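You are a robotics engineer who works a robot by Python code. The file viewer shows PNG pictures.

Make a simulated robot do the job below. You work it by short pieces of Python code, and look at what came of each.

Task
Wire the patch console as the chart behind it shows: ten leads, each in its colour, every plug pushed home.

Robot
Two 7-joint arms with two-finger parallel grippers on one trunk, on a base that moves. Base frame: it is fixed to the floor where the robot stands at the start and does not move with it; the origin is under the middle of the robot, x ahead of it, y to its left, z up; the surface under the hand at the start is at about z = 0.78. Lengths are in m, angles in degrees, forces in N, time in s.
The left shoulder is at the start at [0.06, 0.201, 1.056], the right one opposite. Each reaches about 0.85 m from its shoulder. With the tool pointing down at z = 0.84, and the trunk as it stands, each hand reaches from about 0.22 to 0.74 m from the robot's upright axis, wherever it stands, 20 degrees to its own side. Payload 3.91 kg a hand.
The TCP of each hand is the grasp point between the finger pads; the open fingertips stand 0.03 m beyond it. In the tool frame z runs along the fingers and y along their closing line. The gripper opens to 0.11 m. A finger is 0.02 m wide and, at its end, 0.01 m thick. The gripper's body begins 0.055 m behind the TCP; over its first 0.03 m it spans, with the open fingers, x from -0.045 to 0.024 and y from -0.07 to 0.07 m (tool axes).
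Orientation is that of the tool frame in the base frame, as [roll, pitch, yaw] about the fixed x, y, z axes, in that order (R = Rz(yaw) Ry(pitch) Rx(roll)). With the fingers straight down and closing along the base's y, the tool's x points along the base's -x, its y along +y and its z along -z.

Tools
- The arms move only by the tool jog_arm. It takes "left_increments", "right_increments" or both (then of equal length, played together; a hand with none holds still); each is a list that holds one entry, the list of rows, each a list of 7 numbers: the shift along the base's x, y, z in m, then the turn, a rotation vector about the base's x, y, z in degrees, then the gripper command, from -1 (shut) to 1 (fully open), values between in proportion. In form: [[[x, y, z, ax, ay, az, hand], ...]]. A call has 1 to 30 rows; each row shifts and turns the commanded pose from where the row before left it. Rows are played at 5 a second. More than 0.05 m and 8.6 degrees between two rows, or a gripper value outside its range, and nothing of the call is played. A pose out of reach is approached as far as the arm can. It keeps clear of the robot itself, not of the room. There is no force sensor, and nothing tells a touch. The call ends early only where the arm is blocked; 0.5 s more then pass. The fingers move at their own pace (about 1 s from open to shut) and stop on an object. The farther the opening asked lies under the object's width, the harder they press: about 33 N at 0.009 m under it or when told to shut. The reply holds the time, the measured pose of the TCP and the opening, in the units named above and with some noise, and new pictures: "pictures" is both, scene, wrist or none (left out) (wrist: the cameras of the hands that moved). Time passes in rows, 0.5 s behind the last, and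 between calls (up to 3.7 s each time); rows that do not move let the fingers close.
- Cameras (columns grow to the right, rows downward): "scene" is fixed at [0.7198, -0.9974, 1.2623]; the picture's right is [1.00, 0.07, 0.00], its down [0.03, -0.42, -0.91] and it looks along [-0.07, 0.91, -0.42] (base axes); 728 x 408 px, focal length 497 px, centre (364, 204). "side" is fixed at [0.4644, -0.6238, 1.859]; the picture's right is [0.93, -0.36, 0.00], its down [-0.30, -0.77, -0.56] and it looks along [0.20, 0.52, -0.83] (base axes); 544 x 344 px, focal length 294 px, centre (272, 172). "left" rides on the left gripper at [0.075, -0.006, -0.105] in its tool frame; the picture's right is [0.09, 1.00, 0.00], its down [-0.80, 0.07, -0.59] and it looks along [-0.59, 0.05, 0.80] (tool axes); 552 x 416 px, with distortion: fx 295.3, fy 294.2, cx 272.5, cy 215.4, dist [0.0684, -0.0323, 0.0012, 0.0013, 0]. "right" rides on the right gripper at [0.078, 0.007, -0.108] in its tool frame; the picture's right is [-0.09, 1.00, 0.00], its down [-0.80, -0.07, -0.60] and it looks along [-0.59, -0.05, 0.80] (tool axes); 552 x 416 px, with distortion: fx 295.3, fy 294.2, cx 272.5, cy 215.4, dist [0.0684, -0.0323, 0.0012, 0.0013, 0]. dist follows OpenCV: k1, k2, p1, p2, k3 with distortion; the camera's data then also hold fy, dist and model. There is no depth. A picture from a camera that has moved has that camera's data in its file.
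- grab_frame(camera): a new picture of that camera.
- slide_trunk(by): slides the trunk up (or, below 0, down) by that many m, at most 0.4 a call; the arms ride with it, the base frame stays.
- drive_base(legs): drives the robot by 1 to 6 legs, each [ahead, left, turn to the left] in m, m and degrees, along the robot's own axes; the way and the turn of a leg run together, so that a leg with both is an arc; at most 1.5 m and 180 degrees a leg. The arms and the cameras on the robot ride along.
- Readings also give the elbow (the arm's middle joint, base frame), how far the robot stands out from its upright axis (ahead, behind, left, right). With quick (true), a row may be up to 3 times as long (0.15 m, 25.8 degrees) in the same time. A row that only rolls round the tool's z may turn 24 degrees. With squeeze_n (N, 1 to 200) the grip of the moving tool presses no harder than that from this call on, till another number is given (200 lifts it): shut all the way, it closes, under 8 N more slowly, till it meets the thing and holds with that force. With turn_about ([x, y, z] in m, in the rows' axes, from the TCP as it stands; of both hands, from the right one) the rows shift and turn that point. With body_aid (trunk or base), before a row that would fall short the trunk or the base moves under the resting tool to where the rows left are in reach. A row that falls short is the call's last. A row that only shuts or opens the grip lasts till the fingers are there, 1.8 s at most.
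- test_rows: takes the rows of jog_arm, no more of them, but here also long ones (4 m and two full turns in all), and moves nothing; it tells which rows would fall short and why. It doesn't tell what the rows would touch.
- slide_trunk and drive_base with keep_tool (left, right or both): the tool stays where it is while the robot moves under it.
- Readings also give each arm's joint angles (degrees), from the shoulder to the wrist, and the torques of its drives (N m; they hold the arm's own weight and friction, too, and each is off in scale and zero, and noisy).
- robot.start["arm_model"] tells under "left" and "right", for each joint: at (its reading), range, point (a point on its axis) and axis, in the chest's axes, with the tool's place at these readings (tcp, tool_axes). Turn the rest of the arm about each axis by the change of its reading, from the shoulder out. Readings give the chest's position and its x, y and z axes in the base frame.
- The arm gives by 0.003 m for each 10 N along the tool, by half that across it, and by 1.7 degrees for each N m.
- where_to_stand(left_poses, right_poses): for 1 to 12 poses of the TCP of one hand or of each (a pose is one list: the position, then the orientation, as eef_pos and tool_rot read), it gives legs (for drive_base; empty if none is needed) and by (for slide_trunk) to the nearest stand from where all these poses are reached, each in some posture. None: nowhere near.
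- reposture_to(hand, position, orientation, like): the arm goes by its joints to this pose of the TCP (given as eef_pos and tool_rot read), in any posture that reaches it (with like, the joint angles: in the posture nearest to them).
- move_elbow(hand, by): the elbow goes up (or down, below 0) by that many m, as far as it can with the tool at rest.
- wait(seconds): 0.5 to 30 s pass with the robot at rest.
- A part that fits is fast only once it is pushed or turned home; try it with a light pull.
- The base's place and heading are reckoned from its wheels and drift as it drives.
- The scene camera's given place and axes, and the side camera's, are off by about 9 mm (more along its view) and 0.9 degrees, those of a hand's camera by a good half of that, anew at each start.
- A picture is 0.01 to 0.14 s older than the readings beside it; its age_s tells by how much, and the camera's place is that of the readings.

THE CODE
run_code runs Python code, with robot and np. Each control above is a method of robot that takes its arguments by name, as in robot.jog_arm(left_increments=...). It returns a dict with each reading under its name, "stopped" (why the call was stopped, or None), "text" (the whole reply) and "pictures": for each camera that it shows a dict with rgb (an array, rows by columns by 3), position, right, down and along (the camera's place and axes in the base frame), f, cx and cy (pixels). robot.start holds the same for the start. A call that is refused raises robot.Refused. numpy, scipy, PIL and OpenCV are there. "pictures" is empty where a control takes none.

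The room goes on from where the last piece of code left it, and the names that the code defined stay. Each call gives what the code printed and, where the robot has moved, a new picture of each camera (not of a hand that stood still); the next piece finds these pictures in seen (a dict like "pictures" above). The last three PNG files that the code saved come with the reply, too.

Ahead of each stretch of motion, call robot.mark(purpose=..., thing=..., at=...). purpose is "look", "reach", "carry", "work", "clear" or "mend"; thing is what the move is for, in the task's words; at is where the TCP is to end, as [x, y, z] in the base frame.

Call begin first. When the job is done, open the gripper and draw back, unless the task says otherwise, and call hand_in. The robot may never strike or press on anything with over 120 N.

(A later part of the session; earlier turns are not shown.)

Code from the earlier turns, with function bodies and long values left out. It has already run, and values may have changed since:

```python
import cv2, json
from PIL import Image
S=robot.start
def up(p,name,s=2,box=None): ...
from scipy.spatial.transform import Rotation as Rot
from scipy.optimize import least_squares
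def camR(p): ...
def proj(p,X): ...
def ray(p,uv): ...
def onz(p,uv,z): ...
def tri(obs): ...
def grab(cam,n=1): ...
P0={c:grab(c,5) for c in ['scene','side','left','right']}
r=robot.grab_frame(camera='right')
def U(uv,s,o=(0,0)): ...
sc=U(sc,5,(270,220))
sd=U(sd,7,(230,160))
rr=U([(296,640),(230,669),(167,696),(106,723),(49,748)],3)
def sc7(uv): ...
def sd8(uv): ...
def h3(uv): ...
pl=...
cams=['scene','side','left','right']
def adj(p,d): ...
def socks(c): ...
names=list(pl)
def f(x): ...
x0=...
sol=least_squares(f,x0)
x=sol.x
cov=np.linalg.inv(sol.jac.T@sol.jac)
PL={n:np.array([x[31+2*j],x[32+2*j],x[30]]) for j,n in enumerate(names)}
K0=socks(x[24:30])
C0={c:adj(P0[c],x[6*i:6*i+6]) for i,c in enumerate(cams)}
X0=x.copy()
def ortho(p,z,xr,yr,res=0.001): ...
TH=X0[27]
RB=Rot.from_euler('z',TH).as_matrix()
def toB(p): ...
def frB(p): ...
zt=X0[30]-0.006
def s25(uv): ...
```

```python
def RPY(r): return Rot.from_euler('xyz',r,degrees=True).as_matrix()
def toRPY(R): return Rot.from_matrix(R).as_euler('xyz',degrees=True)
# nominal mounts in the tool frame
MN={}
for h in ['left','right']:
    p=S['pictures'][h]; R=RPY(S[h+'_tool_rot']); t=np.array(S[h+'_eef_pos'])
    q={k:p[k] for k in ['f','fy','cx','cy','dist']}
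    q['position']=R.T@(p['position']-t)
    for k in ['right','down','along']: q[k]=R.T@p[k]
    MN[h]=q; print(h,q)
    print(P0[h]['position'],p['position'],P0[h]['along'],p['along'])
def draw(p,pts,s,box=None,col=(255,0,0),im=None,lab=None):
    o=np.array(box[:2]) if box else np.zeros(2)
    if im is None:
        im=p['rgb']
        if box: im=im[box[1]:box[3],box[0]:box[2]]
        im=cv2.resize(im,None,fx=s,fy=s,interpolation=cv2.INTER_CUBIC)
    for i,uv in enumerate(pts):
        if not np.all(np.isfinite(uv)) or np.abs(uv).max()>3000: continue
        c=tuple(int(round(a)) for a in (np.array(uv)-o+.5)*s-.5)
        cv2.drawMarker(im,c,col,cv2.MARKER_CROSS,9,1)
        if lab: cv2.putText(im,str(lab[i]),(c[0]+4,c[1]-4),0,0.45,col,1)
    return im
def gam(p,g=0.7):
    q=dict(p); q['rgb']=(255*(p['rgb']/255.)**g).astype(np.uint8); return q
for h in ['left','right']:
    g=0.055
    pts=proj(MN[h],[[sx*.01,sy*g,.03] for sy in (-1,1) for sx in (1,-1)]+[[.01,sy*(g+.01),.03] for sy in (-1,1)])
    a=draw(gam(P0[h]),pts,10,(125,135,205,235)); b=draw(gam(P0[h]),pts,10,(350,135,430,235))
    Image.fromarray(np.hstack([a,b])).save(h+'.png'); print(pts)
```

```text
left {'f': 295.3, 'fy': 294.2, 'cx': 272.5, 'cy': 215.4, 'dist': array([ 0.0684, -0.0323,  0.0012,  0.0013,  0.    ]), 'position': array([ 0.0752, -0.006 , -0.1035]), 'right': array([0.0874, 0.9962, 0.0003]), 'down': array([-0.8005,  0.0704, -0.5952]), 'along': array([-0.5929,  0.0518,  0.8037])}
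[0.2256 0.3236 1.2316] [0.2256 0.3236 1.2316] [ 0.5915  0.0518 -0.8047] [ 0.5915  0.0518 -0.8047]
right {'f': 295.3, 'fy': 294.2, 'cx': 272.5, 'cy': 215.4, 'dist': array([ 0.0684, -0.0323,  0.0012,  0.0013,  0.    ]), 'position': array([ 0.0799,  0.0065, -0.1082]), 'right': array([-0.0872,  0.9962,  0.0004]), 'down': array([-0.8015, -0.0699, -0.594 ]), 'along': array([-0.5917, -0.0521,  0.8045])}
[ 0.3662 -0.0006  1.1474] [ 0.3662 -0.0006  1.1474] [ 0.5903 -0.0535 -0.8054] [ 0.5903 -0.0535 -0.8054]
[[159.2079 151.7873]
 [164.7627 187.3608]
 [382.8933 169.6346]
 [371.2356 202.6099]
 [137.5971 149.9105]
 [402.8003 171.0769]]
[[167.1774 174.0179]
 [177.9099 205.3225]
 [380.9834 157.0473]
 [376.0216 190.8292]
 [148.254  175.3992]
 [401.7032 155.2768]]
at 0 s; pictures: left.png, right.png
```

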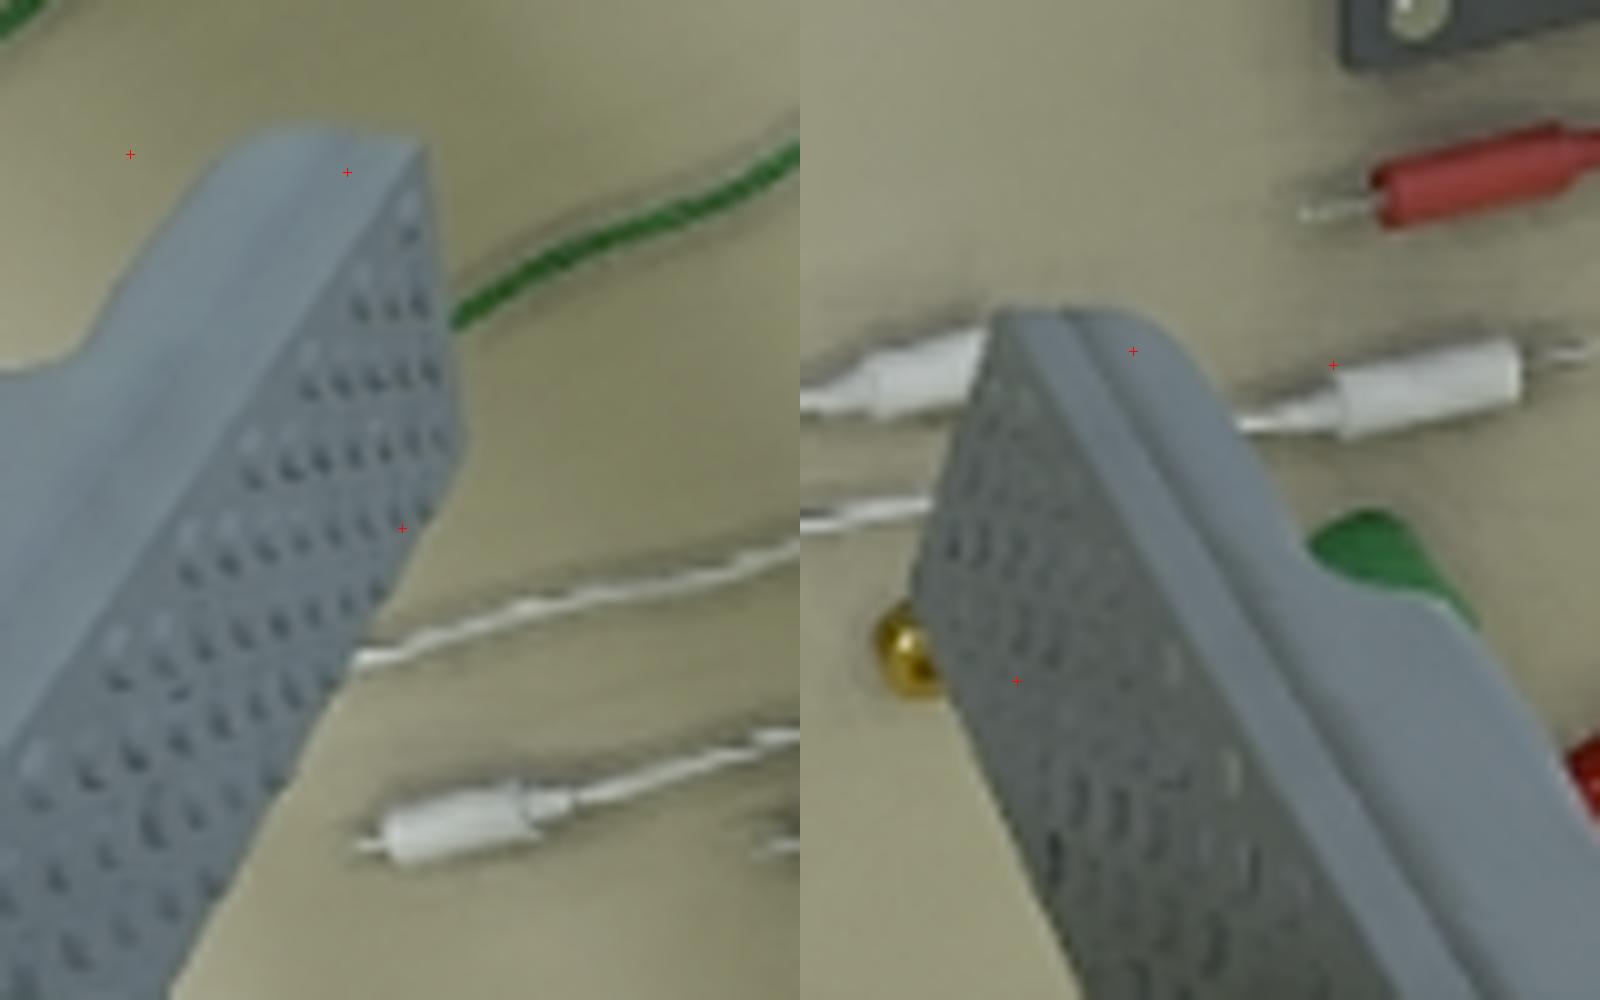

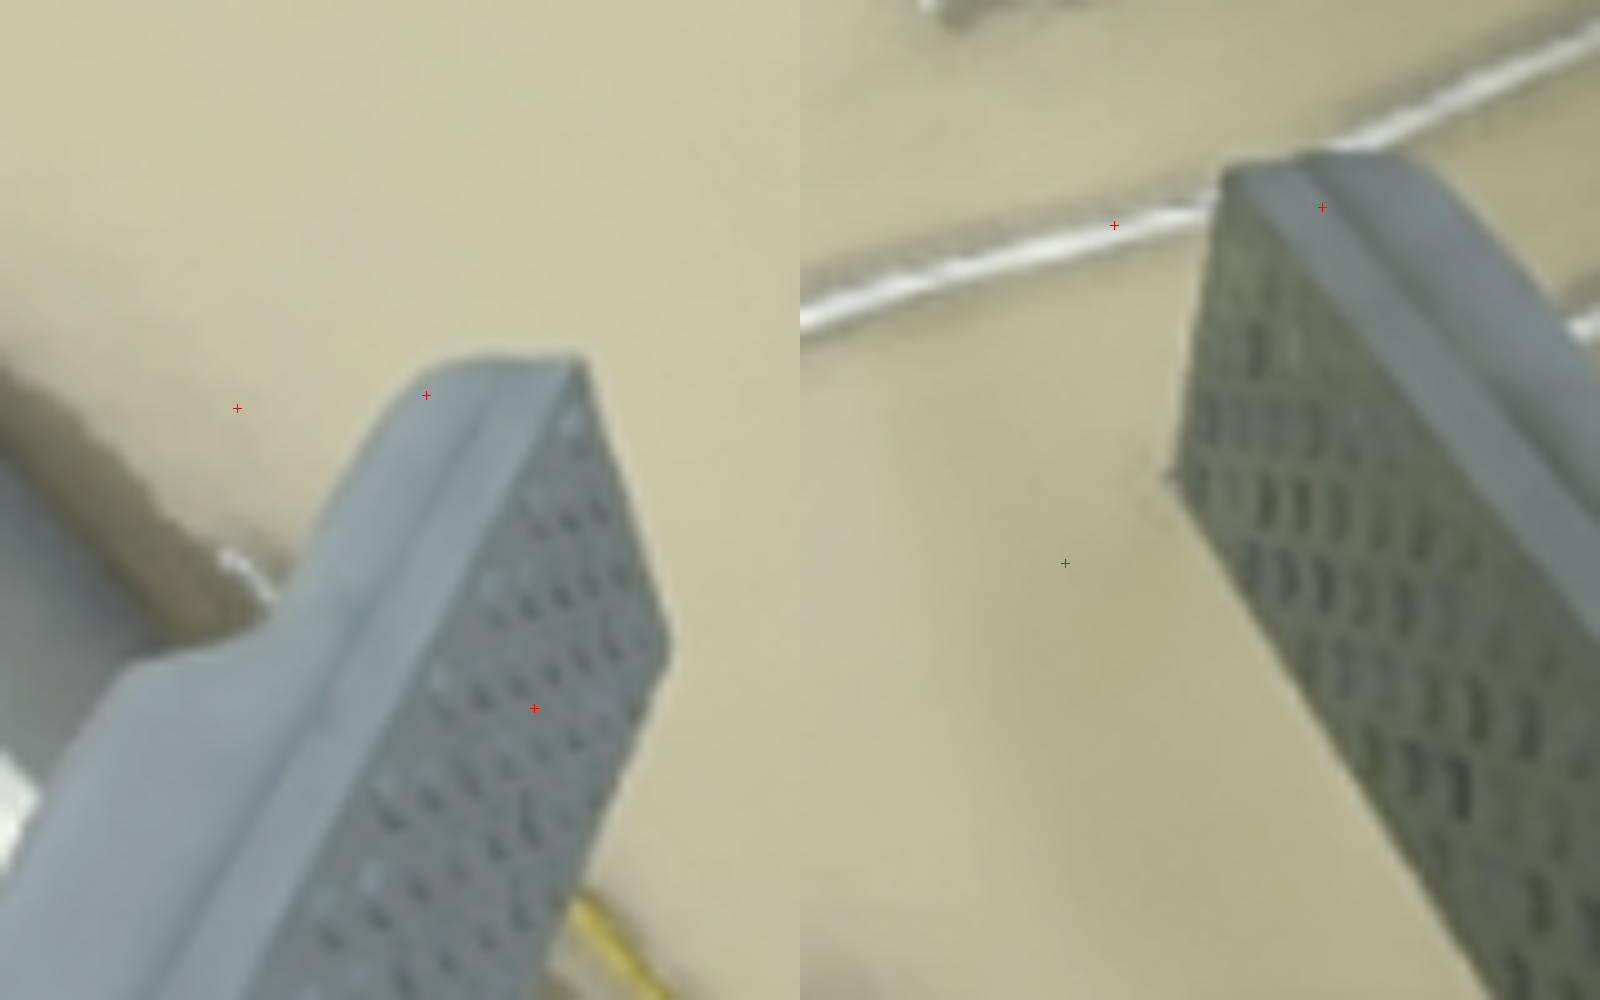

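```python
MN['left']['position']=np.array([0.075,-0.006,-0.105]); MN['right']['position']=np.array([0.078,0.007,-0.108])
FT={'left':np.r_[U([(422,135),(468,455)],10,(125,135)),U([(195,313),(108,590)],10,(350,135))],
    'right':np.r_[U([(578,355),(673,650)],10,(125,135)),U([(425,172),(373,480)],10,(350,135))]}
def ff(x):
    r=[]
    for i,h in enumerate(['left','right']):
        d=x[6*i:6*i+6]; w,g,z=x[12:15]
        r+=list(((proj(adj(MN[h],d),[[sx*w,sy*g,z] for sy in (-1,1) for sx in (1,-1)])-FT[h])/0.4).ravel())+list(d[:3]/.003)+list(d[3:]/.006)
    return np.array(r+[(x[12]-.01)/.002,(x[13]-.055)/.0004,(x[14]-.03)/.001])
s=least_squares(ff,np.r_[np.zeros(12),.01,.055,.03]); print(s.x[:12].reshape(2,6),s.x[12:],s.fun.round(1))
DM={'left':s.x[:6].copy(),'right':s.x[6:12].copy()}
AM=S['arm_model']
def fk(h,q):
    m=AM[h]; R=np.eye(3); t=np.zeros(3); pts=[]; axs=[]
    for i in range(7):
        a=np.array(m['axis'][i]); a=a/np.linalg.norm(a); p=np.array(m['point'][i])
        pts.append(R@p+t); axs.append(R@a)
        Ri=Rot.from_rotvec(a*np.radians(q[i]-m['at'][i])).as_matrix()
        t=R@(p-Ri@p)+t; R=R@Ri
    return R@np.array(m['tcp'])+t, R@np.array(m['tool_axes']).T, np.array(pts), np.array(axs)
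def ik(h,p,R,q0,it=60):
    q=np.array(q0,float); rg=np.array(AM[h]['range'])
    for k in range(it):
        pp,RR,pts,axs=fk(h,q)
        e=np.r_[p-pp,0.3*Rot.from_matrix(R@RR.T).as_rotvec()]
        if np.linalg.norm(e)<2e-4: break
        J=np.vstack([np.cross(axs,pp-pts).T,0.3*axs.T])
        dq=J.T@np.linalg.solve(J@J.T+1e-4*np.eye(6),e)
        dq*=min(1,0.2/np.abs(dq).max())
        q=np.clip(q+np.degrees(dq),rg[:,0],rg[:,1])
    return q,np.linalg.norm(e)
for h in AM:
    _,_,pts,_=fk(h,AM[h]['at']); print(np.linalg.norm(pts[3]-pts[1]),np.linalg.norm(pts[5]-pts[3]))
DOWN=np.array([0,0,-1.])
def Rplug(d,u,al):
    # pin direction d, u = the side of the plug on which the hand stands, al = angle between fingers and pin
    a=np.radians(al); z=np.cos(a)*d-np.sin(a)*u; x=np.sin(a)*d+np.cos(a)*u
    return np.array([x,np.cross(z,x),z]).T
def hv(deg): return np.array([np.cos(np.radians(deg)),np.sin(np.radians(deg)),0])
def Rpick(az,al=40): return Rplug(hv(az),-DOWN,al)
def Rins(az,al=40): return Rplug(DOWN,hv(az),al)   # az: where the hand leans to
from scipy.spatial.transform import Slerp
def sim(h,q,poses,stand,N=10,ch=1.0554,verbose=True):
    # poses in bench frame, stand=(n,v,heading)
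    Rs=Rot.from_euler('z',stand[2],degrees=True).as_matrix(); o=np.array([stand[0],stand[1],ch])
    p0,R0,_,_=fk(h,q)
    for p,R in poses:
        p1=Rs.T@(np.array(p)-o); R1=Rs.T@R; sl=Slerp([0,1],Rot.from_matrix([R0,R1])); mx=0;em=0;m6=999
        for t in np.linspace(0,1,N+1)[1:]:
            qn,e=ik(h,p0+(p1-p0)*t,sl(t).as_matrix(),q); mx=max(mx,np.abs(qn-q).max()); em=max(em,e); q=qn; m6=min(m6,abs(q[5]))
        if verbose: print(h,np.round(p,3),q.round(0),'step',round(mx),'err',round(em,4),'min j6',round(m6),'elbow',(Rs@fk(h,q)[2][3]+o).round(2))
        p0,R0=p1,R1
    return q
st=(0,0,-19.66)
qr=sim('right',AM['right']['at'],[((0.485,-0.24,0.80),Rpick(-78)),((0.485,-0.26,0.9),Rins(-135))],st)
ql=sim('left',AM['left']['at'],[((0.409,0.08,0.80),Rpick(102)),((0.47,0.0,0.95),Rins(100))],st)
for st in [(-0.03,-0.65,0),(-0.03,-0.55,-19.66)]:
    print(st)
    sim('right',qr,[((0.44,-0.754,0.86),Rins(-160))],st); sim('left',ql,[((0.557,-0.775,0.86),Rins(90))],st)
```

```text
[[ 0.0039  0.001  -0.0103 -0.0011 -0.0004 -0.0024]
 [ 0.0007 -0.0067 -0.0016 -0.0008 -0.0012  0.0091]] [0.0093 0.0543 0.0313] [ 0.2  1.6 -0.7 -1.5  0.9 -1.2 -0.4  1.1  1.3  0.3 -3.4 -0.2 -0.1 -0.4  0.3  0.4 -0.5 -0.8 -0.2 -0.8  0.1  1.3  0.2 -2.2 -0.5 -0.1 -0.2  1.5 -0.4 -1.7  1.3]
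0.3380754501586887 0.3119721461925728
0.33799439344462506 0.31209367183587683
right [ 0.485 -0.24   0.8  ] [-35.  77. -10.  80. -70.  64. -38.] step 10 err 0.0 min j6 64 elbow [ 0.29 -0.16  1.19]
right [ 0.485 -0.26   0.9  ] [ 24.  50.  35.  97. -21.  24. -53.] step 8 err 0.0 min j6 24 elbow [ 0.15 -0.45  1.23]
left [0.409 0.08  0.8  ] [ -9.  65.   2. 100. -51.  78.  -0.] step 9 err 0.0 min j6 73 elbow [0.41 0.07 1.21]
left [0.47 0.   0.95] [ 50.  31.  50. 119. -14.  23. -58.] step 11 err 0.0001 min j6 23 elbow [0.3  0.34 1.28]
(-0.03, -0.65, 0)
right [ 0.44  -0.754  0.86 ] [-15.  43.  -9. 126.   8. -25. -25.] step 6 err 0.0 min j6 2 elbow [ 0.25 -0.88  1.31]
left [ 0.557 -0.775  0.86 ] [  0.  78.  39.  60. -26.  45. -63.] step 10 err 0.0 min j6 23 elbow [ 0.36 -0.42  1.12]
(-0.03, -0.55, -19.66)
right [ 0.44  -0.754  0.86 ] [-10.  48.   0. 112.  -8. -11. -27.] step 4 err 0.0 min j6 2 elbow [ 0.18 -0.88  1.28]
left [ 0.557 -0.775  0.86 ] [ 10.  69.  34.  69. -25.  34. -54.] step 7 err 0.0 min j6 22 elbow [ 0.42 -0.4   1.15]
at 0 s; pictures: none, as the robot has not moved
```

```python
HS=['left','right']
RD=dict(S); LOG=[]
def toolpose(h,p):
    Rc=camR(p).T; Rm=camR(MN[h]).T
    R=Rot.from_matrix(Rc@Rm.T).as_matrix()
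    return np.array(p['position'])-R@MN[h]['position'],R
def handcam(h,p,d=None,pose=None):
    t,R=pose if pose is not None else toolpose(h,p); m=adj(MN[h],DM[h] if d is None else d); q=dict(p)
    q['position']=t+R@m['position']
    for k in ['right','down','along']: q[k]=R@m[k]
    return q
CMD={h:(np.array(S[h+'_eef_pos']),RPY(S[h+'_tool_rot'])) for h in HS}
GR={h:1.0 for h in HS}
def gcmd(w): return float(np.clip(w/0.055-1,-1,1))
def traj(h,wps,v=0.04,w=7.0,W=2.0,delay=0):
    ps=[CMD[h][0]]; qs=[Rot.from_matrix(CMD[h][1])]; ts=[0.]
    for wp in wps:
        p=np.array(wp[0],float); q=Rot.from_matrix(wp[1]); vv=wp[2] if len(wp)>2 else v
        dt=max(np.linalg.norm(p-ps[-1])/vv,np.degrees((q*qs[-1].inv()).magnitude())/w,1e-3)
        ps.append(p);qs.append(q);ts.append(ts[-1]+dt)
    ts=np.array(ts); N=int(np.ceil(ts[-1]+W-1e-6)); ts*=(N-W)/ts[-1] if N>W else 1
    sl=Slerp(ts,Rot.concatenate(qs)); ps=np.array(ps); out=[CMD[h]]*(delay+1)
    for k in range(1,N+1):
        tt=np.clip(k-np.linspace(0,W,21),0,ts[-1])
        out.append((np.array([np.interp(tt,ts,ps[:,j]).mean() for j in range(3)]),sl(tt).mean().as_matrix()))
    out[-1]=(ps[-1],qs[-1].as_matrix())
    return out
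def torows(tr,g):
    return [list(map(float,np.r_[tr[i+1][0]-tr[i][0],np.degrees(Rot.from_matrix(tr[i+1][1]@tr[i][1].T).as_rotvec()),g[i]])) for i in range(len(tr)-1)]
def build(T,G):
    N=max(len(t) for t in T.values())-1; rows={}
    for h in T:
        t=T[h]+[T[h][-1]]*(N+1-len(T[h])); g=G.get(h,GR[h])
        g=[g]*N if np.isscalar(g) else (list(g)+[g[-1]]*N)[:N]
        rows[h]=torows(t,g)
    return rows,N
def test(T,G={}):
    rows,N=build(T,G)
    if N>30:
        k=int(np.ceil(N/30)); T={h:(t+[t[-1]]*(N+k))[:k*int(np.ceil(N/k))+1:k] for h,t in T.items()}; rows,N=build(T,{})
    r=robot.test_rows(**{h+'_increments':[rows[h]] for h in rows}); print(N,'rows:',r['text']); return r
def report(r):
    for h in HS:
        e=np.array(r[h+'_eef_pos'])-CMD[h][0]; a=np.degrees(Rot.from_matrix(RPY(r[h+'_tool_rot'])@CMD[h][1].T).as_rotvec())
        print(h,'err mm',(e*1000).round(1),'deg',a.round(1),'gap',r[h+'_finger_gap'],'q',np.round(r[h+'_joint angles']))
def go(T,G={},quiet=False,**kw):
    global RD
    rows,N=build(T,G); nc=int(np.ceil(N/30)); m=int(np.ceil(N/nc))
    for i in range(0,N,m):
        r=robot.jog_arm(**{h+'_increments':[rows[h][i:i+m]] for h in rows},**kw)
        RD=r
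        if r['stopped']:
            print('STOPPED',r['stopped']); print(r['text'])
            for h in rows: CMD[h]=(np.array(r[h+'_eef_pos']),RPY(r[h+'_tool_rot'])); GR[h]=rows[h][i][6]
            raise RuntimeError('stopped')
    for h in rows: CMD[h]=T[h][-1]; GR[h]=rows[h][-1][6]
    if not quiet: print('t',r['time'],N,'rows'); report(r)
    return r
def snap(cams=('left','right','scene','side'),n=2,tag=''):
    P={c:grab(c,n) for c in cams}; P['rd']={k:v for k,v in RD.items() if k!='pictures'}; P['cmd']=dict(CMD); P['tag']=tag
    LOG.append(P); return P
P0['rd']={k:v for k,v in S.items() if k!='pictures'};P0['cmd']=dict(CMD);P0['tag']='start';LOG.append(P0)
up(P0['right'],'right.png',14,(205,140,255,185))
up(P0['left'],'left.png',14,(180,75,300,110))
```

```text
at 0 s; pictures: right.png, left.png
```

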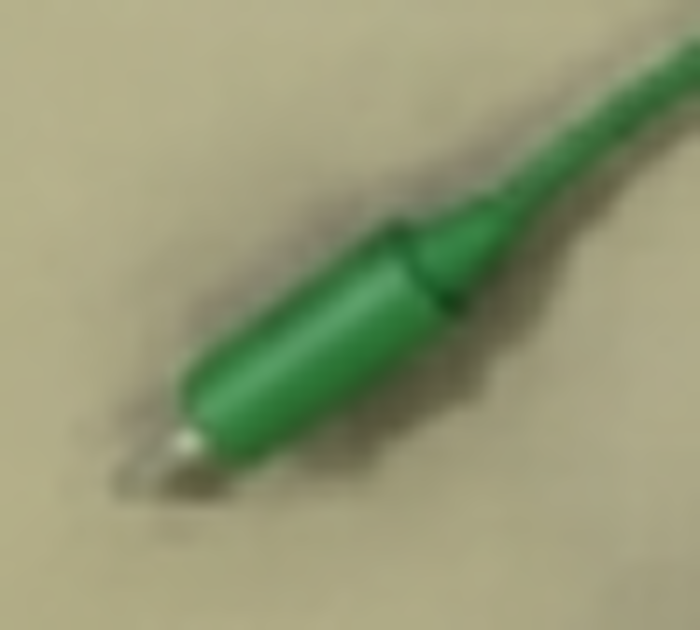

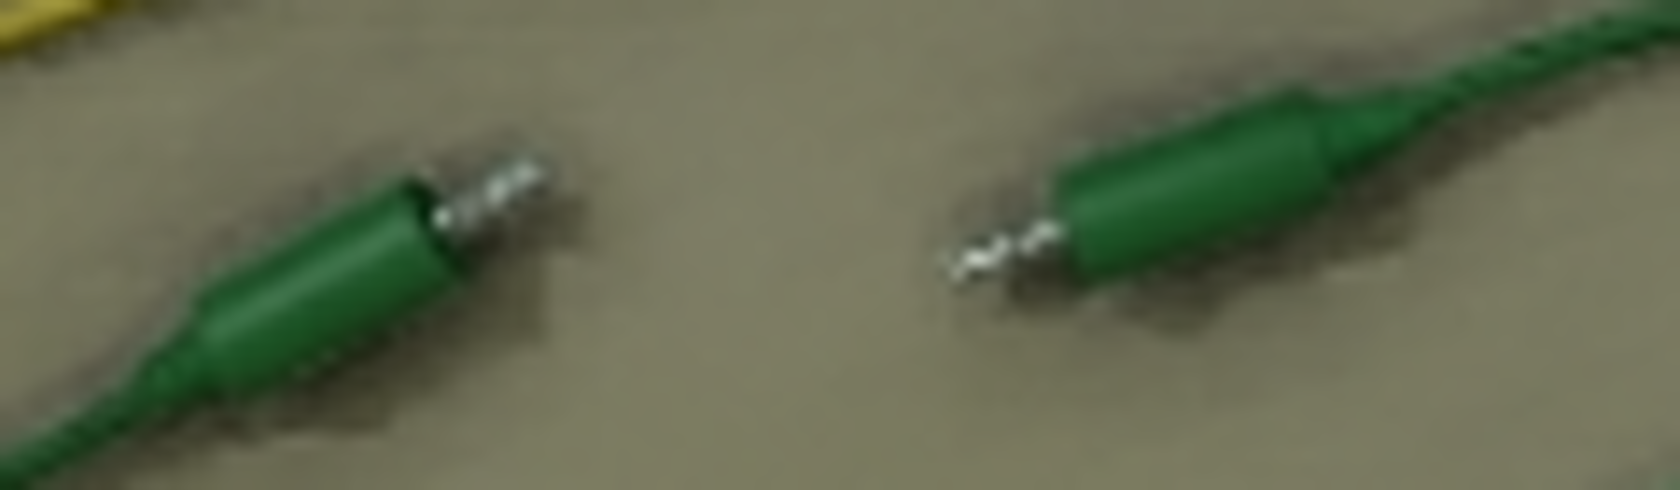

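```python
zc=0.779
A=onz(C0['right'],U([(212,425),(425,268),(400,222),(463,305)],14,(205,140)),zc); print(toB(A),np.linalg.norm(A[0]-A[1]),np.linalg.norm(A[2]-A[3]))
azA=np.degrees(np.arctan2(*(A[0]-A[1])[1::-1])); print(azA)
B=onz(C0['left'],U([(438,222),(208,352),(545,165),(150,385),(1070,232),(1315,135),(945,272),(1410,110)],14,(180,75)),zc); print(toB(B),[np.linalg.norm(B[i]-B[j]) for i,j in [(0,1),(0,2),(1,3),(4,5),(4,6),(5,7)]])
azB=np.degrees(np.arctan2(*(B[0]-B[1])[1::-1])); print(azB)
AL=40.
CORN=np.array([-0.0093,0,0.030])
def grasp_pose(sh,az,zt,al=AL,s0=0.0175,clear=0.0008):
    # sh: centre of the plug's shoulder; lower finger corner goes s0 behind it, clear above the bench
    R=Rpick(az,al); c=np.array(sh,float)-hv(az)*s0; c[2]=zt+clear
    return c-R@CORN,R
gp,gR=grasp_pose(A[0],azA,0.773)
T={'right':traj('right',[(gp+[0,0,0.05],gR)])}
test(T)
```

```text
[[ 0.4878 -0.2758  0.779 ]
 [ 0.4819 -0.2485  0.779 ]
 [ 0.4767 -0.2483  0.779 ]
 [ 0.4868 -0.2471  0.779 ]] 0.02802119604060198 0.010173338226486278
-58.108804849110115
[[0.4058 0.1139 0.779 ]
 [0.412  0.0854 0.779 ]
 [0.4033 0.1267 0.779 ]
 [0.4137 0.078  0.779 ]
 [0.4227 0.1775 0.779 ]
 [0.42   0.2046 0.779 ]
 [0.4233 0.1636 0.779 ]
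 [0.4201 0.2146 0.779 ]] [np.float64(0.02918433895353767), np.float64(0.013037252461198408), np.float64(0.007541769176688031), np.float64(0.027222131060940867), np.float64(0.013849809003057758), np.float64(0.010017525730765317)]
122.08153451736835
21 rows: every row is in reach
at 0 s; pictures: scene, side
```

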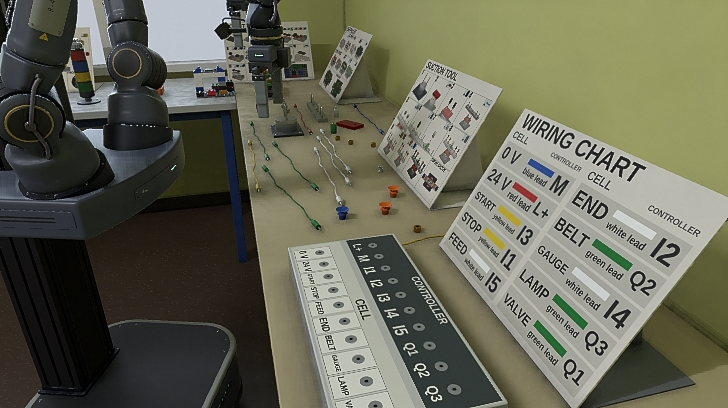

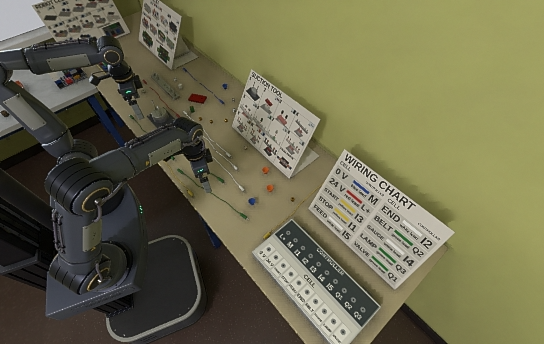

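```python
robot.mark(purpose='reach',thing='right plug of the first green lead',at=list(map(float,gp)))
go(T,{'right':gcmd(0.03)})
P1=snap(tag='pre G1a')
print(toolpose('right',P1['right'])[0]-CMD['right'][0], toolpose('left',P1['left'])[0],RD['left_eef_pos'],RD['chest position'])
up(P1['right'],'right.png',3)
```

```text
t 5.2 21 rows
left err mm [0.3 0.1 0.2] deg [-0.1 -0.   0. ] gap 0.1099 q [  5. -12.  -1. 107. -20.  84.  -4.]
right err mm [-2.9  1.8  0.9] deg [ 0.1  0.1 -0.4] gap 0.0306 q [-36.  69.  -8.  86. -69.  66. -40.]
[-0.0038  0.0025  0.0017] [0.3007 0.3296 1.1266] [0.3009, 0.3297, 1.1282] [0.0006, 0.0005, 1.0554]
at 5 s; pictures: scene, right, side, right.png
```

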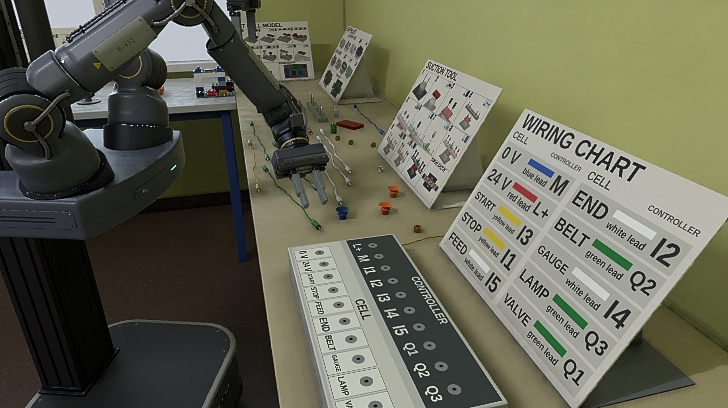

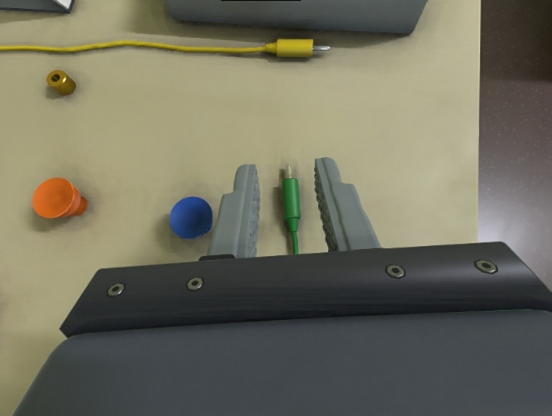

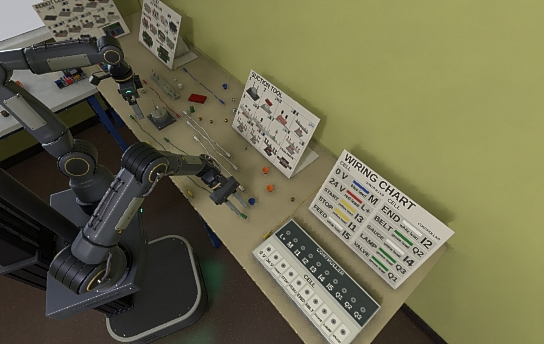

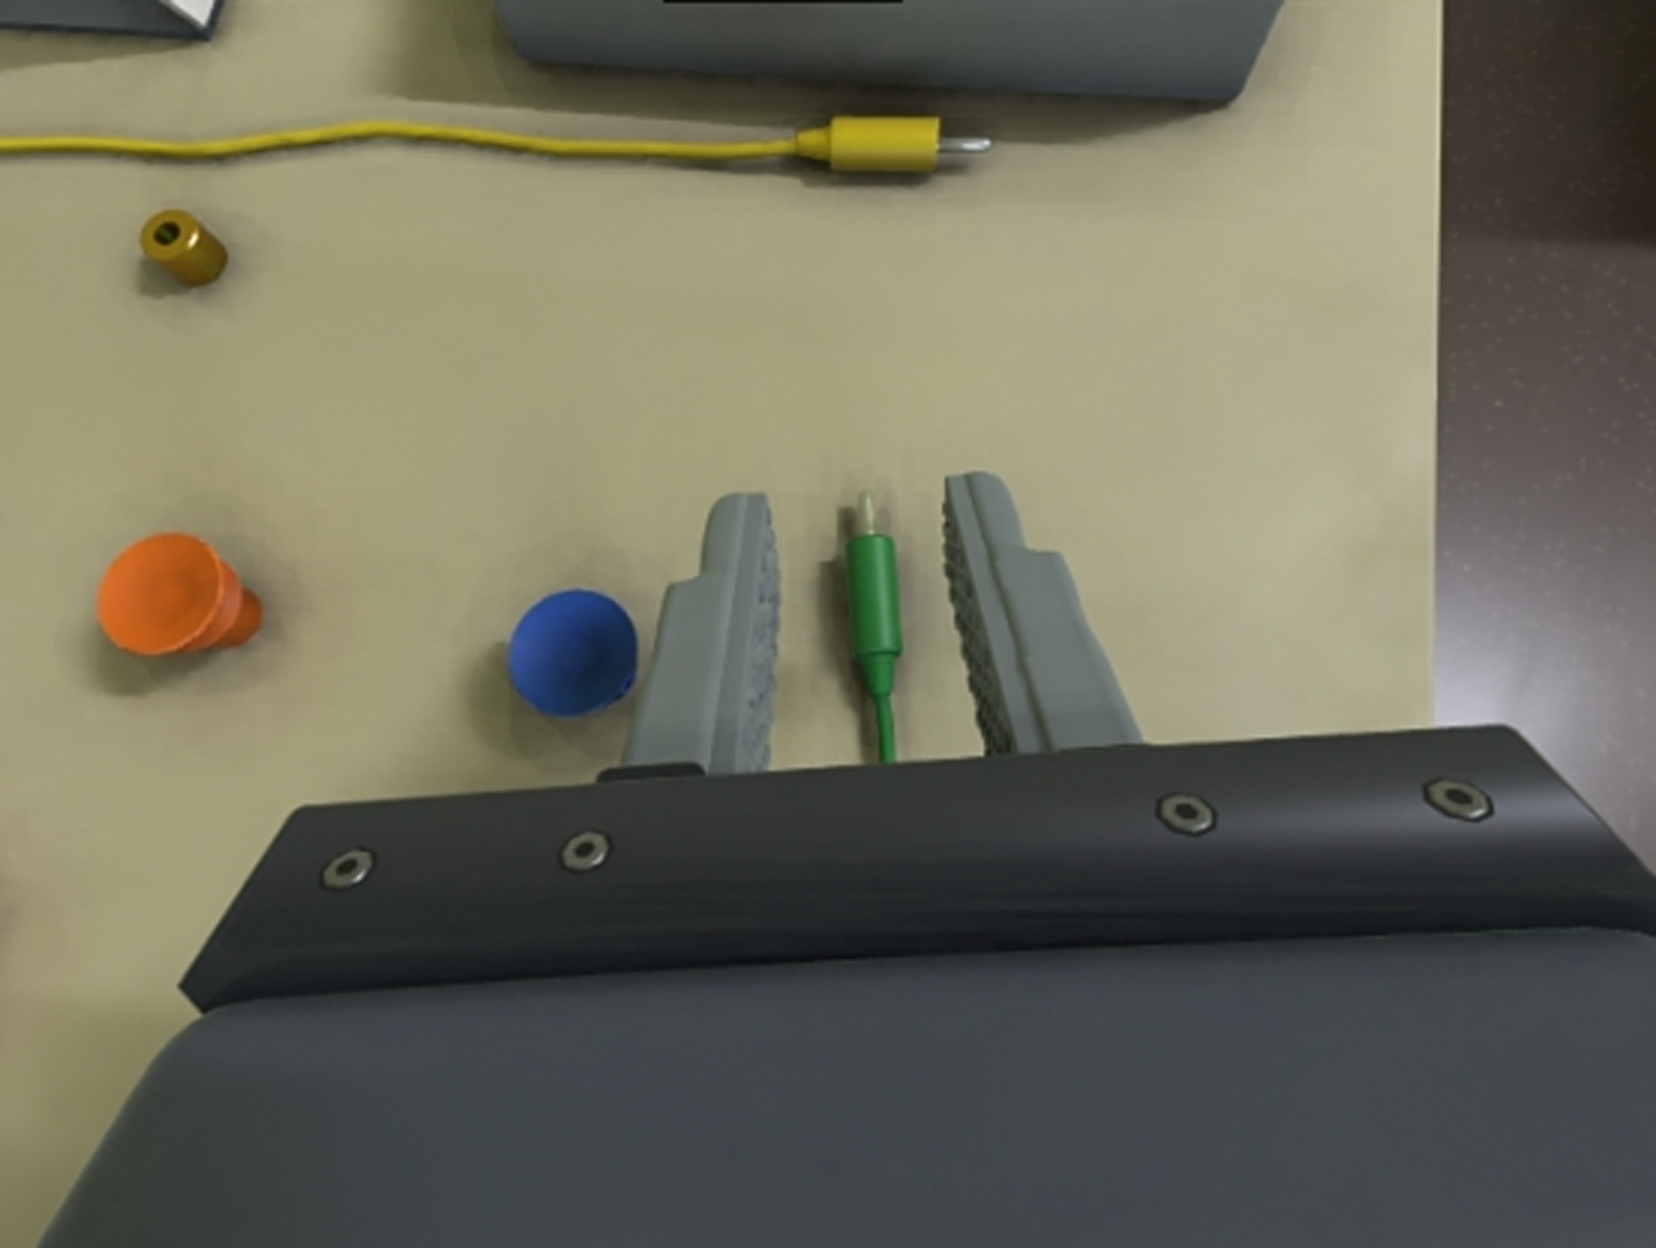

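```python
print(RD['text'])
print(seen['right']['position'],P1['right']['position'])
for i in range(2):
    r=robot.wait(seconds=0.5); RD=r; report(r)
    for h in HS:
        p=grab(h); t,R=toolpose(h,p); Rr=RPY(r[h+'_tool_rot'])
        print(h,p['position'],t-r[h+'_eef_pos'],Rr.T@(p['position']-r[h+'_eef_pos']),np.degrees(Rot.from_matrix(R@Rr.T).as_rotvec()))
```

```text
time: 5.2
left_eef_pos: [0.3009, 0.3297, 1.1282]
left_tool_rot: [-179.9, -0.1, -180.0]
left_finger_gap: 0.1099
left_joint angles: [4.8, -12.0, -0.8, 106.9, -20.2, 83.6, -3.6]
left_joint torques: [-1.72, -2.09, 2.23, -5.93, -0.1, 0.08, 0.01]
left_elbow: [-0.0095, 0.3109, 1.3687]
right_eef_pos: [0.531, -0.0646, 0.8511]
right_tool_rot: [180.0, -49.9, -58.5]
right_finger_gap: 0.0306
right_joint angles: [-36.3, 69.3, -8.5, 85.6, -69.2, 66.1, -39.9]
right_joint torques: [-5.02, -17.59, 2.01, -2.88, -0.43, 0.68, 0.12]
right_elbow: [0.3131, -0.0659, 1.2337]
right joints allow a turn about the tool's z of: [260.0, -130.0]
trunk travel left (down, up): [-0.5, 0.09]
robot x, y, heading: [-0.001, 0.0003, 0.1]
stands out: [0.569, 0.287, 0.4, 0.297]
chest position: [0.0006, 0.0005, 1.0554]
chest axes: [[1.0, 0.0, -0.0015], [0.0, 1.0, -0.001], [0.0015, 0.001, 1.0]]
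[ 0.5071 -0.0401  0.9811] [ 0.5071 -0.0401  0.9811]
left err mm [0.3 0.1 0.2] deg [-0.1 -0.   0. ] gap 0.1099 q [  5. -12.  -1. 107. -20.  84.  -4.]
right err mm [-3.   1.6  1.3] deg [ 0.1 -0.  -0.3] gap 0.0306 q [-36.  69.  -8.  86. -69.  66. -40.]
left [0.226  0.3237 1.2318] [-0.0002 -0.0001 -0.0016] [ 0.0751 -0.0062 -0.1035] [ 0.0407  0.0572 -0.0017]
right [ 0.507  -0.0403  0.9814] [-0.0008  0.0008  0.0007] [ 0.0779  0.0074 -0.1092] [ 0.0306 -0.0084  0.0445]
left err mm [0.3 0.1 0.2] deg [-0.1 -0.   0. ] gap 0.1099 q [  5. -12.  -1. 107. -20.  84.  -4.]
right err mm [-2.9  1.6  1.3] deg [ 0.1 -0.  -0.4] gap 0.0306 q [-36.  69.  -8.  86. -69.  66. -40.]
left [0.226  0.3237 1.2318] [-0.0002 -0.0001 -0.0016] [ 0.0751 -0.0062 -0.1035] [ 0.0407  0.0572 -0.0017]
right [ 0.507  -0.0403  0.9814] [-0.0009  0.0007  0.0007] [ 0.0778  0.0075 -0.1092] [ 0.0287 -0.0063  0.1372]
at 6 s; pictures: scene, side
```

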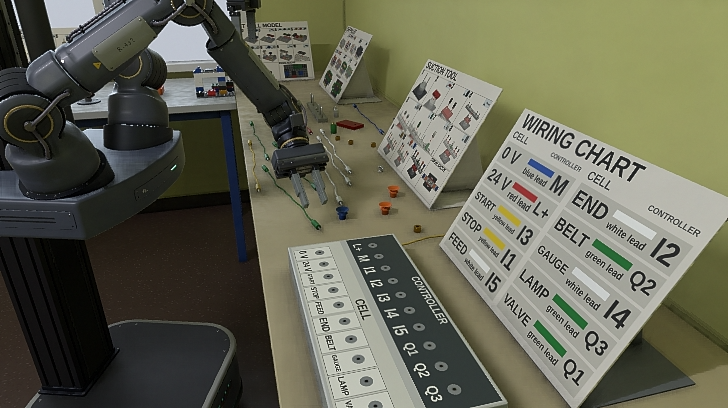

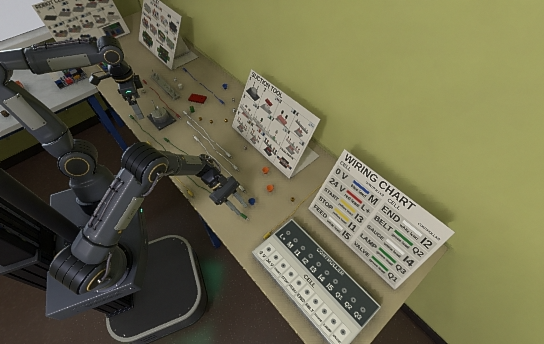

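```python
P1=snap(n=4,tag='pre G1a settled')
hc=handcam('right',P1['right']); t,R=toolpose('right',P1['right'])
g=0.0306/2
pts=np.array([[sx*.0093,sy*g,.03] for sy in (-1,1) for sx in (1,-1)]+[[sx*.0093,sy*(g+.009),.03] for sy in (-1,1) for sx in (1,-1)])@R.T+t
box=(285,180,345,235)
a=draw(gam(P1['scene']),proj(adj(P1['scene'],X0[:6]),np.r_[pts,A[:2]]),16,box)
Image.fromarray(a).save('a.png')
box=(225,145,360,250)
a=draw(gam(P1['right']),proj(hc,np.r_[pts,A[:2]]),9,box)
Image.fromarray(a).save('b.png')
```

```text
at 6 s; pictures: a.png, b.png
```

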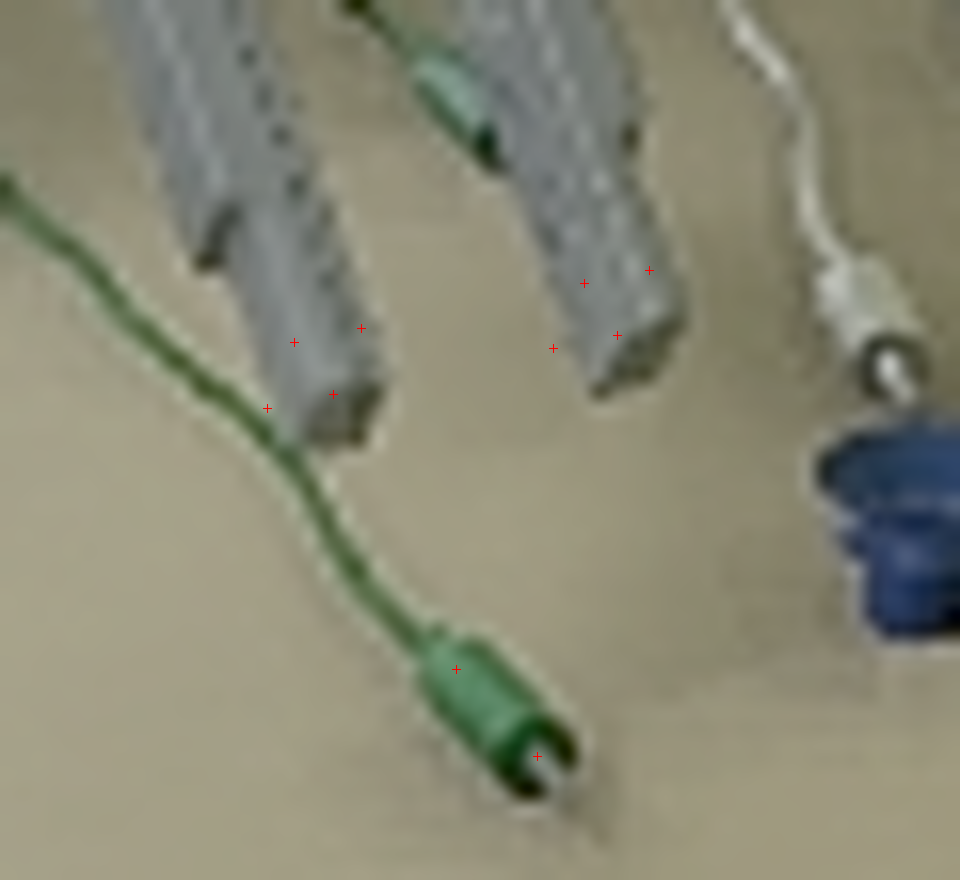

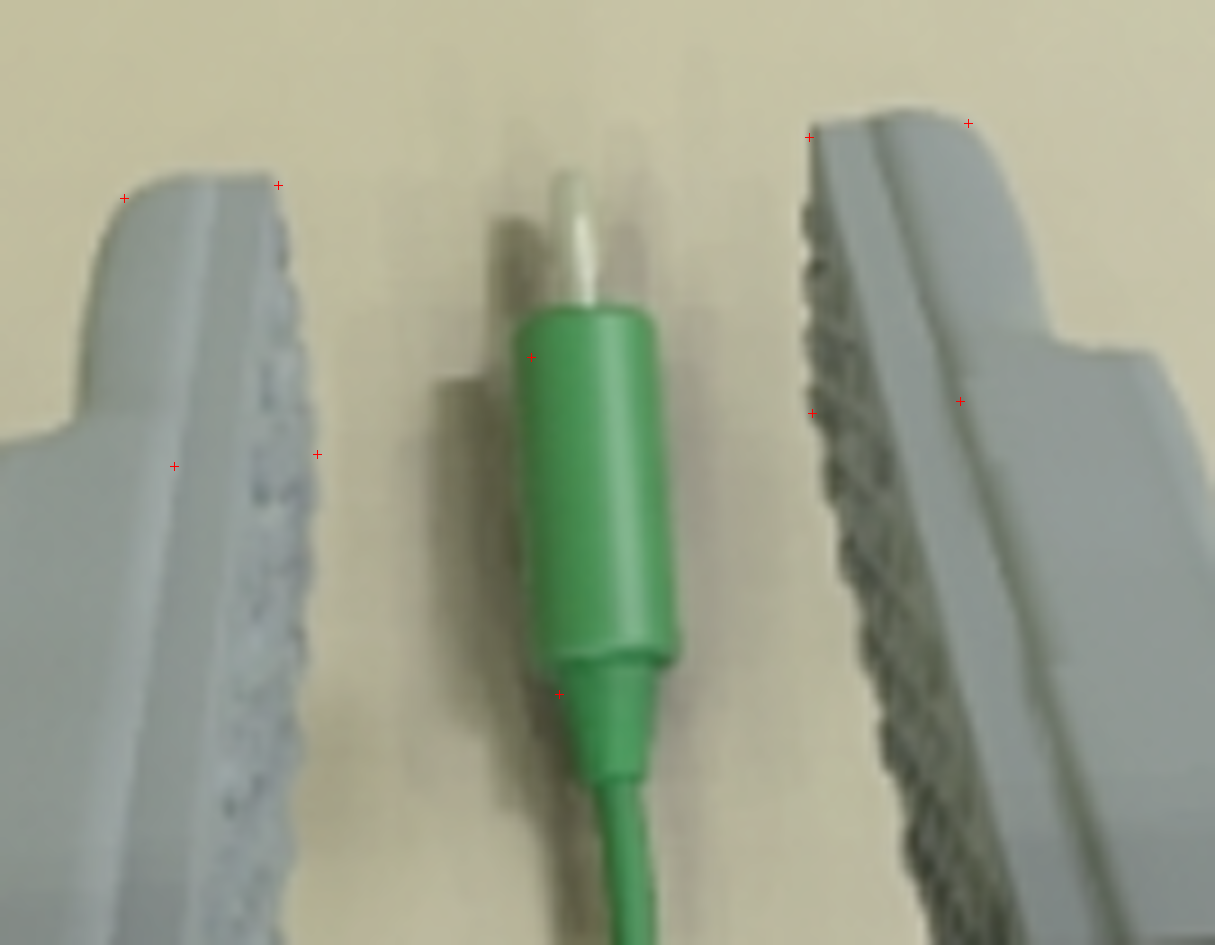

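```python
I1=len(LOG)-1
OBS=[]
def ob(i,c,n,uv,s=0.5): OBS.append((i,c,n,np.array(uv,float),s))
for k in range(20): ob(0,'scene','S%d'%k,sc[k],.3); ob(0,'side','S%d'%k,sd[k],.3)
for k in range(5): ob(0,'right','S%d'%k,rr[k],.4)
for n in pl:
    for c in pl[n]: ob(0,c,'p'+n,pl[n][c],.5)
for h in HS:
    for k in range(4): ob(0,h,'F%s%d'%(h[0],k),FT[h][k],.5)
for k,uv in enumerate([(273,175),(318,440),(815,127),(810,410)]): ob(I1,'right','Fr%d'%k,U(uv,9,(225,145)),[.4,1.5][k%2])
for k,uv in enumerate([(618,338),(590,400),(385,385),(358,448)]): ob(I1,'scene','Fr%d'%k,U(uv,16,(285,180)),.6)
ob(I1,'right','pG1a',U((596.5,495.5),9,(225,145)),.4); ob(I1,'right','pY2a',h3((885.5,144)),.5)
ob(I1,'right','xblue',h3((573,653))); ob(0,'right','xblue',h3((794,595))); ob(0,'scene','xblue',sc7((787,833))); ob(0,'side','xblue',sd8((1134,1209)))
ob(I1,'right','xor1',h3((163,593))); ob(0,'right','xor1',h3((871,733))); ob(0,'scene','xor1',sc7((1087,797))); ob(0,'side','xor1',sd8((1279,1103)))
ob(I1,'right','xnut',h3((168,234))); ob(0,'scene','xnut',sc7((1312,953)))
ob(I1,'right','pY2tip',h3((991,145)),.7); ob(0,'right','pY2tip',U((222,550),10,(125,135)),.7)
def bundle(OBS,verbose=True,based=False):
    pn=sorted({o[2] for o in OBS if o[2][0]=='p'}); xn=sorted({o[2] for o in OBS if o[2][0]=='x'})
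    TP={(i,h):toolpose(h,LOG[i][h]) for i in {o[0] for o in OBS} for h in HS if h in LOG[i]}
    st=sorted({LOG[o[0]].get('stand',0) for o in OBS}-{0})
    def camof(i,c,x):
        d=x[6*cams.index(c):6*cams.index(c)+6]
        return adj(LOG[i][c],d) if c in('scene','side') else handcam(c,LOG[i][c],d,tp(i,c,x))
    def tp(i,h,x):
        t,R=TP[(i,h)]; s=LOG[i].get('stand',0)
        if s:
            e=x[o3+3*st.index(s):][:3]; Rz=Rot.from_euler('z',e[2]).as_matrix(); c=np.r_[LOG[i]['rd']['robot x, y, heading'][:2],0]
            return Rz@(t-c)+c+[e[0],e[1],0],Rz@R
        return t,R
    o1=34; o2=o1+2*len(pn); o3=o2+3*len(xn)
    def pt(i,n,x,K):
        if n[0]=='S': return K[int(n[1:])]
        if n[0]=='p': j=o1+2*pn.index(n); return np.array([x[j],x[j+1],x[30]])
        if n[0]=='x': j=o2+3*xn.index(n); return x[j:j+3]
        h={'l':'left','r':'right'}[n[1]]; k=int(n[2]); t,R=tp(i,h,x)
        return t+R@[x[31]*(1,-1)[k%2],(-1,1)[k//2]*(LOG[i]['rd'][h+'_finger_gap']/2+x[32]),x[33]]
    def f(x):
        r=[]
        for i,c in enumerate(cams):
            s=(0.007,0.01) if i<2 else (0.004,0.006)
            r+=list(x[6*i:6*i+3]/s[0])+list(x[6*i+3:6*i+6]/s[1])
        r+=[(x[31]-.0097)/.001,x[32]/.0004,(x[33]-.03)/.0004]
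        for j in range(len(st)): r+=list(x[o3+3*j:][:3]/[.02,.02,.03])
        K=socks(x[24:30]); C={k:camof(*k,x) for k in {o[:2] for o in OBS}}
        for i,c,n,uv,s in OBS: r+=list((proj(C[(i,c)],pt(i,n,x,K))[0]-uv)/s)
        return np.array(r)
    xi=np.r_[X0[:31],.0097,0,.03]
    for n in pn:
        o=[o for o in OBS if o[2]==n][0]; xi=np.r_[xi,onz(LOG[o[0]][o[1]],o[3],0.785)[:2]]
    for n in xn: xi=np.r_[xi,tri([(LOG[o[0]][o[1]],o[3]) for o in OBS if o[2]==n])[0]]
    xi=np.r_[xi,np.zeros(3*len(st))]
    s=least_squares(f,xi,x_scale=0.001); x=s.x; sd_=np.sqrt(np.diag(np.linalg.inv(s.jac.T@s.jac)))
    if verbose:
        print('rms',np.sqrt(np.mean(s.fun**2))); print(x[:24].reshape(4,6)); print(x[24:34],'\n',sd_[24:34]); print(sd_[12:24]); print(x[o3:].reshape(-1,3))
        e=s.fun[27+3*len(st):].reshape(-1,2)
        for o,ee in zip(OBS,e):
            if np.abs(ee).max()>2.2: print(o[:3],(ee*o[4]).round(1))
    pts={n:pt(0,n,x,None) for n in pn+xn}
    return x,pts
X1,PT=bundle(OBS)
print(PT['pG1a'],PT['pG1b'])
```

```text
rms 0.5584627873175382
[[-0.0042 -0.002   0.0011 -0.0047  0.0024  0.0043]
 [ 0.0005  0.0008 -0.0102  0.0153  0.0089 -0.0106]
 [ 0.0062  0.0019 -0.0143  0.0044 -0.0038 -0.0007]
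 [ 0.0027 -0.0071 -0.0058 -0.002  -0.0022  0.0068]]
[ 0.5786 -0.2637  0.8253  0.3398  0.0387  0.0952  0.7867  0.0095  0.0006  0.0304] 
 [0.0005 0.0007 0.0007 0.0018 0.0001 0.0004 0.0008 0.0001 0.0002 0.0004]
[0.0005 0.0003 0.0007 0.0017 0.0021 0.0016 0.0004 0.0003 0.0007 0.0014 0.0016 0.0015]
[]
[ 0.5406 -0.0853  0.7867] [0.3484 0.2315 0.7867]
at 6 s; pictures: none, as the robot has not moved
```

```python
from scipy.ndimage import map_coordinates, gaussian_filter
DM={'left':X1[12:18].copy(),'right':X1[18:24].copy()}; DF={'scene':X1[:6].copy(),'side':X1[6:12].copy()}
def cam(P,c): return adj(P[c],DF[c]) if c in DF else handcam(c,P[c])
PR,PLEN,PINL=0.0055,0.028,0.014
def outline(c,sh,d,r,L,ns=12,ends=True,srange=(0.06,0.94)):
    # silhouette samples of the plug's body: image points, outward normals
    o=np.array(c['position']); w=(o-sh)-((o-sh)@d)*d; D=np.linalg.norm(w); w/=D; e=np.cross(d,w); ph=np.arccos(r/D)
    P=[];N=[]
    for sg in (1,-1):
        n=np.cos(ph)*w+sg*np.sin(ph)*e
        for s in np.linspace(*srange,ns): P.append(sh-d*s*L+r*n); N.append(n)
    if ends:
        for ctr,dd,angs in [(sh,d,(35,50,65)),(sh-d*L,-d,(55,68))]:
            vis=(o-ctr)@dd>0
            for a in angs:
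                for sg in (1,-1):
                    a_=np.radians(a); n=(-1 if vis else 1)*np.cos(a_)*w+sg*np.sin(a_)*e
                    if vis and dd is not d and a<60: pass
                    P.append(ctr+r*n); tg=np.cross(d,n); nn=np.cross(tg,P[-1]-o); nn/=np.linalg.norm(nn); N.append(nn*np.sign(nn@dd))
    P=np.array(P);N=np.array(N); uv=proj(c,P); nn=proj(c,P+N*1e-4)-uv
    return uv,nn/np.linalg.norm(nn,axis=1)[:,None]
def feat(c,col):
    im=c['rgb'].astype(np.float32); R,G,B=im[...,0],im[...,1],im[...,2]
    return {'green':G-1.0*R-0.0*B,'yellow':(R+G)/2-1.25*B,'red':R-1.05*G,'blue':B-0.9*R,'white':B-0.35*R}[col]
def edges(F,uv,nn,rad):
    ts=np.arange(-rad,rad+.01,.1); pts=uv[:,None]+nn[:,None]*ts[None,:,None]; tg=nn[:,::-1]*[1,-1]
    pr=sum(map_coordinates(F,[(pts[...,1]+k*tg[:,1:]),(pts[...,0]+k*tg[:,:1])],order=3,mode='nearest',prefilter=True) for k in(-.5,.5))/2
    g=-np.gradient(gaussian_filter(pr,(0,4)),axis=1)*10; gw=g*np.exp(-(ts/(1.3*rad))**2); k=gw.argmax(1)
    return uv+nn*ts[k][:,None],g[np.arange(len(k)),k]
def fitplug(views,mk,x0,col,rads=(5,3,2,1.5),prior=None,**kw):
    x=np.array(x0,float); Fs=[feat(c,col) for c in views]
    for rad in rads:
        M=[]
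        for c,F in zip(views,Fs):
            uv,nn=outline(c,*mk(x),**kw); e,g=edges(F,uv,nn,rad); M.append((e,nn,np.clip(g/np.percentile(g,60),0.05,1)))
        def f(x):
            r=[((outline(c,*mk(x),**kw)[0]-e)*nn).sum(1)*w/.3 for c,(e,nn,w) in zip(views,M)]
            return np.concatenate(r+([prior(x)] if prior else []))
        s=least_squares(f,x,loss='soft_l1',x_scale='jac'); x=s.x
    return x,float(np.sqrt(np.mean(s.fun**2))*.3),M
def showplug(c,sh,d,r,L,s=6,half=38,M=None,extra=None,pin=None):
    m=proj(c,sh-d*0.008)[0].round().astype(int); H,W=c['rgb'].shape[:2]
    x0=int(np.clip(m[0]-half,0,W-2*half)); y0=int(np.clip(m[1]-half,0,H-2*half)); box=(x0,y0,x0+2*half,y0+2*half)
    im=draw(gam(c,.8),[],s,box)
    for uv in outline(c,sh,d,r,L)[0]: cv2.circle(im,tuple(int(round(a)) for a in (uv-box[:2]+.5)*s-.5),1,(255,0,255),-1)
    im=draw(c,proj(c,[sh+d*(pin or PINL)]),s,box,im=im)
    if extra is not None: im=draw(c,proj(c,extra),s,box,col=(0,255,255),im=im)
    return im
def save(im,n='a.png'): Image.fromarray(np.hstack(im) if isinstance(im,list) else im).save(n)
ZC=0.7867
c=cam(P1,'right')
mk=lambda x:(np.array([x[0],x[1],ZC]),hv(x[2]),x[3],x[4])
x,e,M=fitplug([c],mk,np.r_[(PT['pG1a']+hv(azA)*.014)[:2],azA,PR,PLEN],'green'); print(x,e); xa=x
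y,e,M=fitplug([c],mk,np.r_[(PT['pY2a']+hv(200)*.014)[:2],200,PR,PLEN],'yellow'); print(y,e)
save([showplug(c,*mk(x),s=8),showplug(c,*mk(y),s=8)])
```

```text
[  0.5476  -0.0968 -59.1293   0.0056   0.0267] 0.04709806541085097
[  0.5827  -0.2016 202.3385   0.0055   0.0267] 0.04625349705433004
at 6 s; pictures: a.png
```

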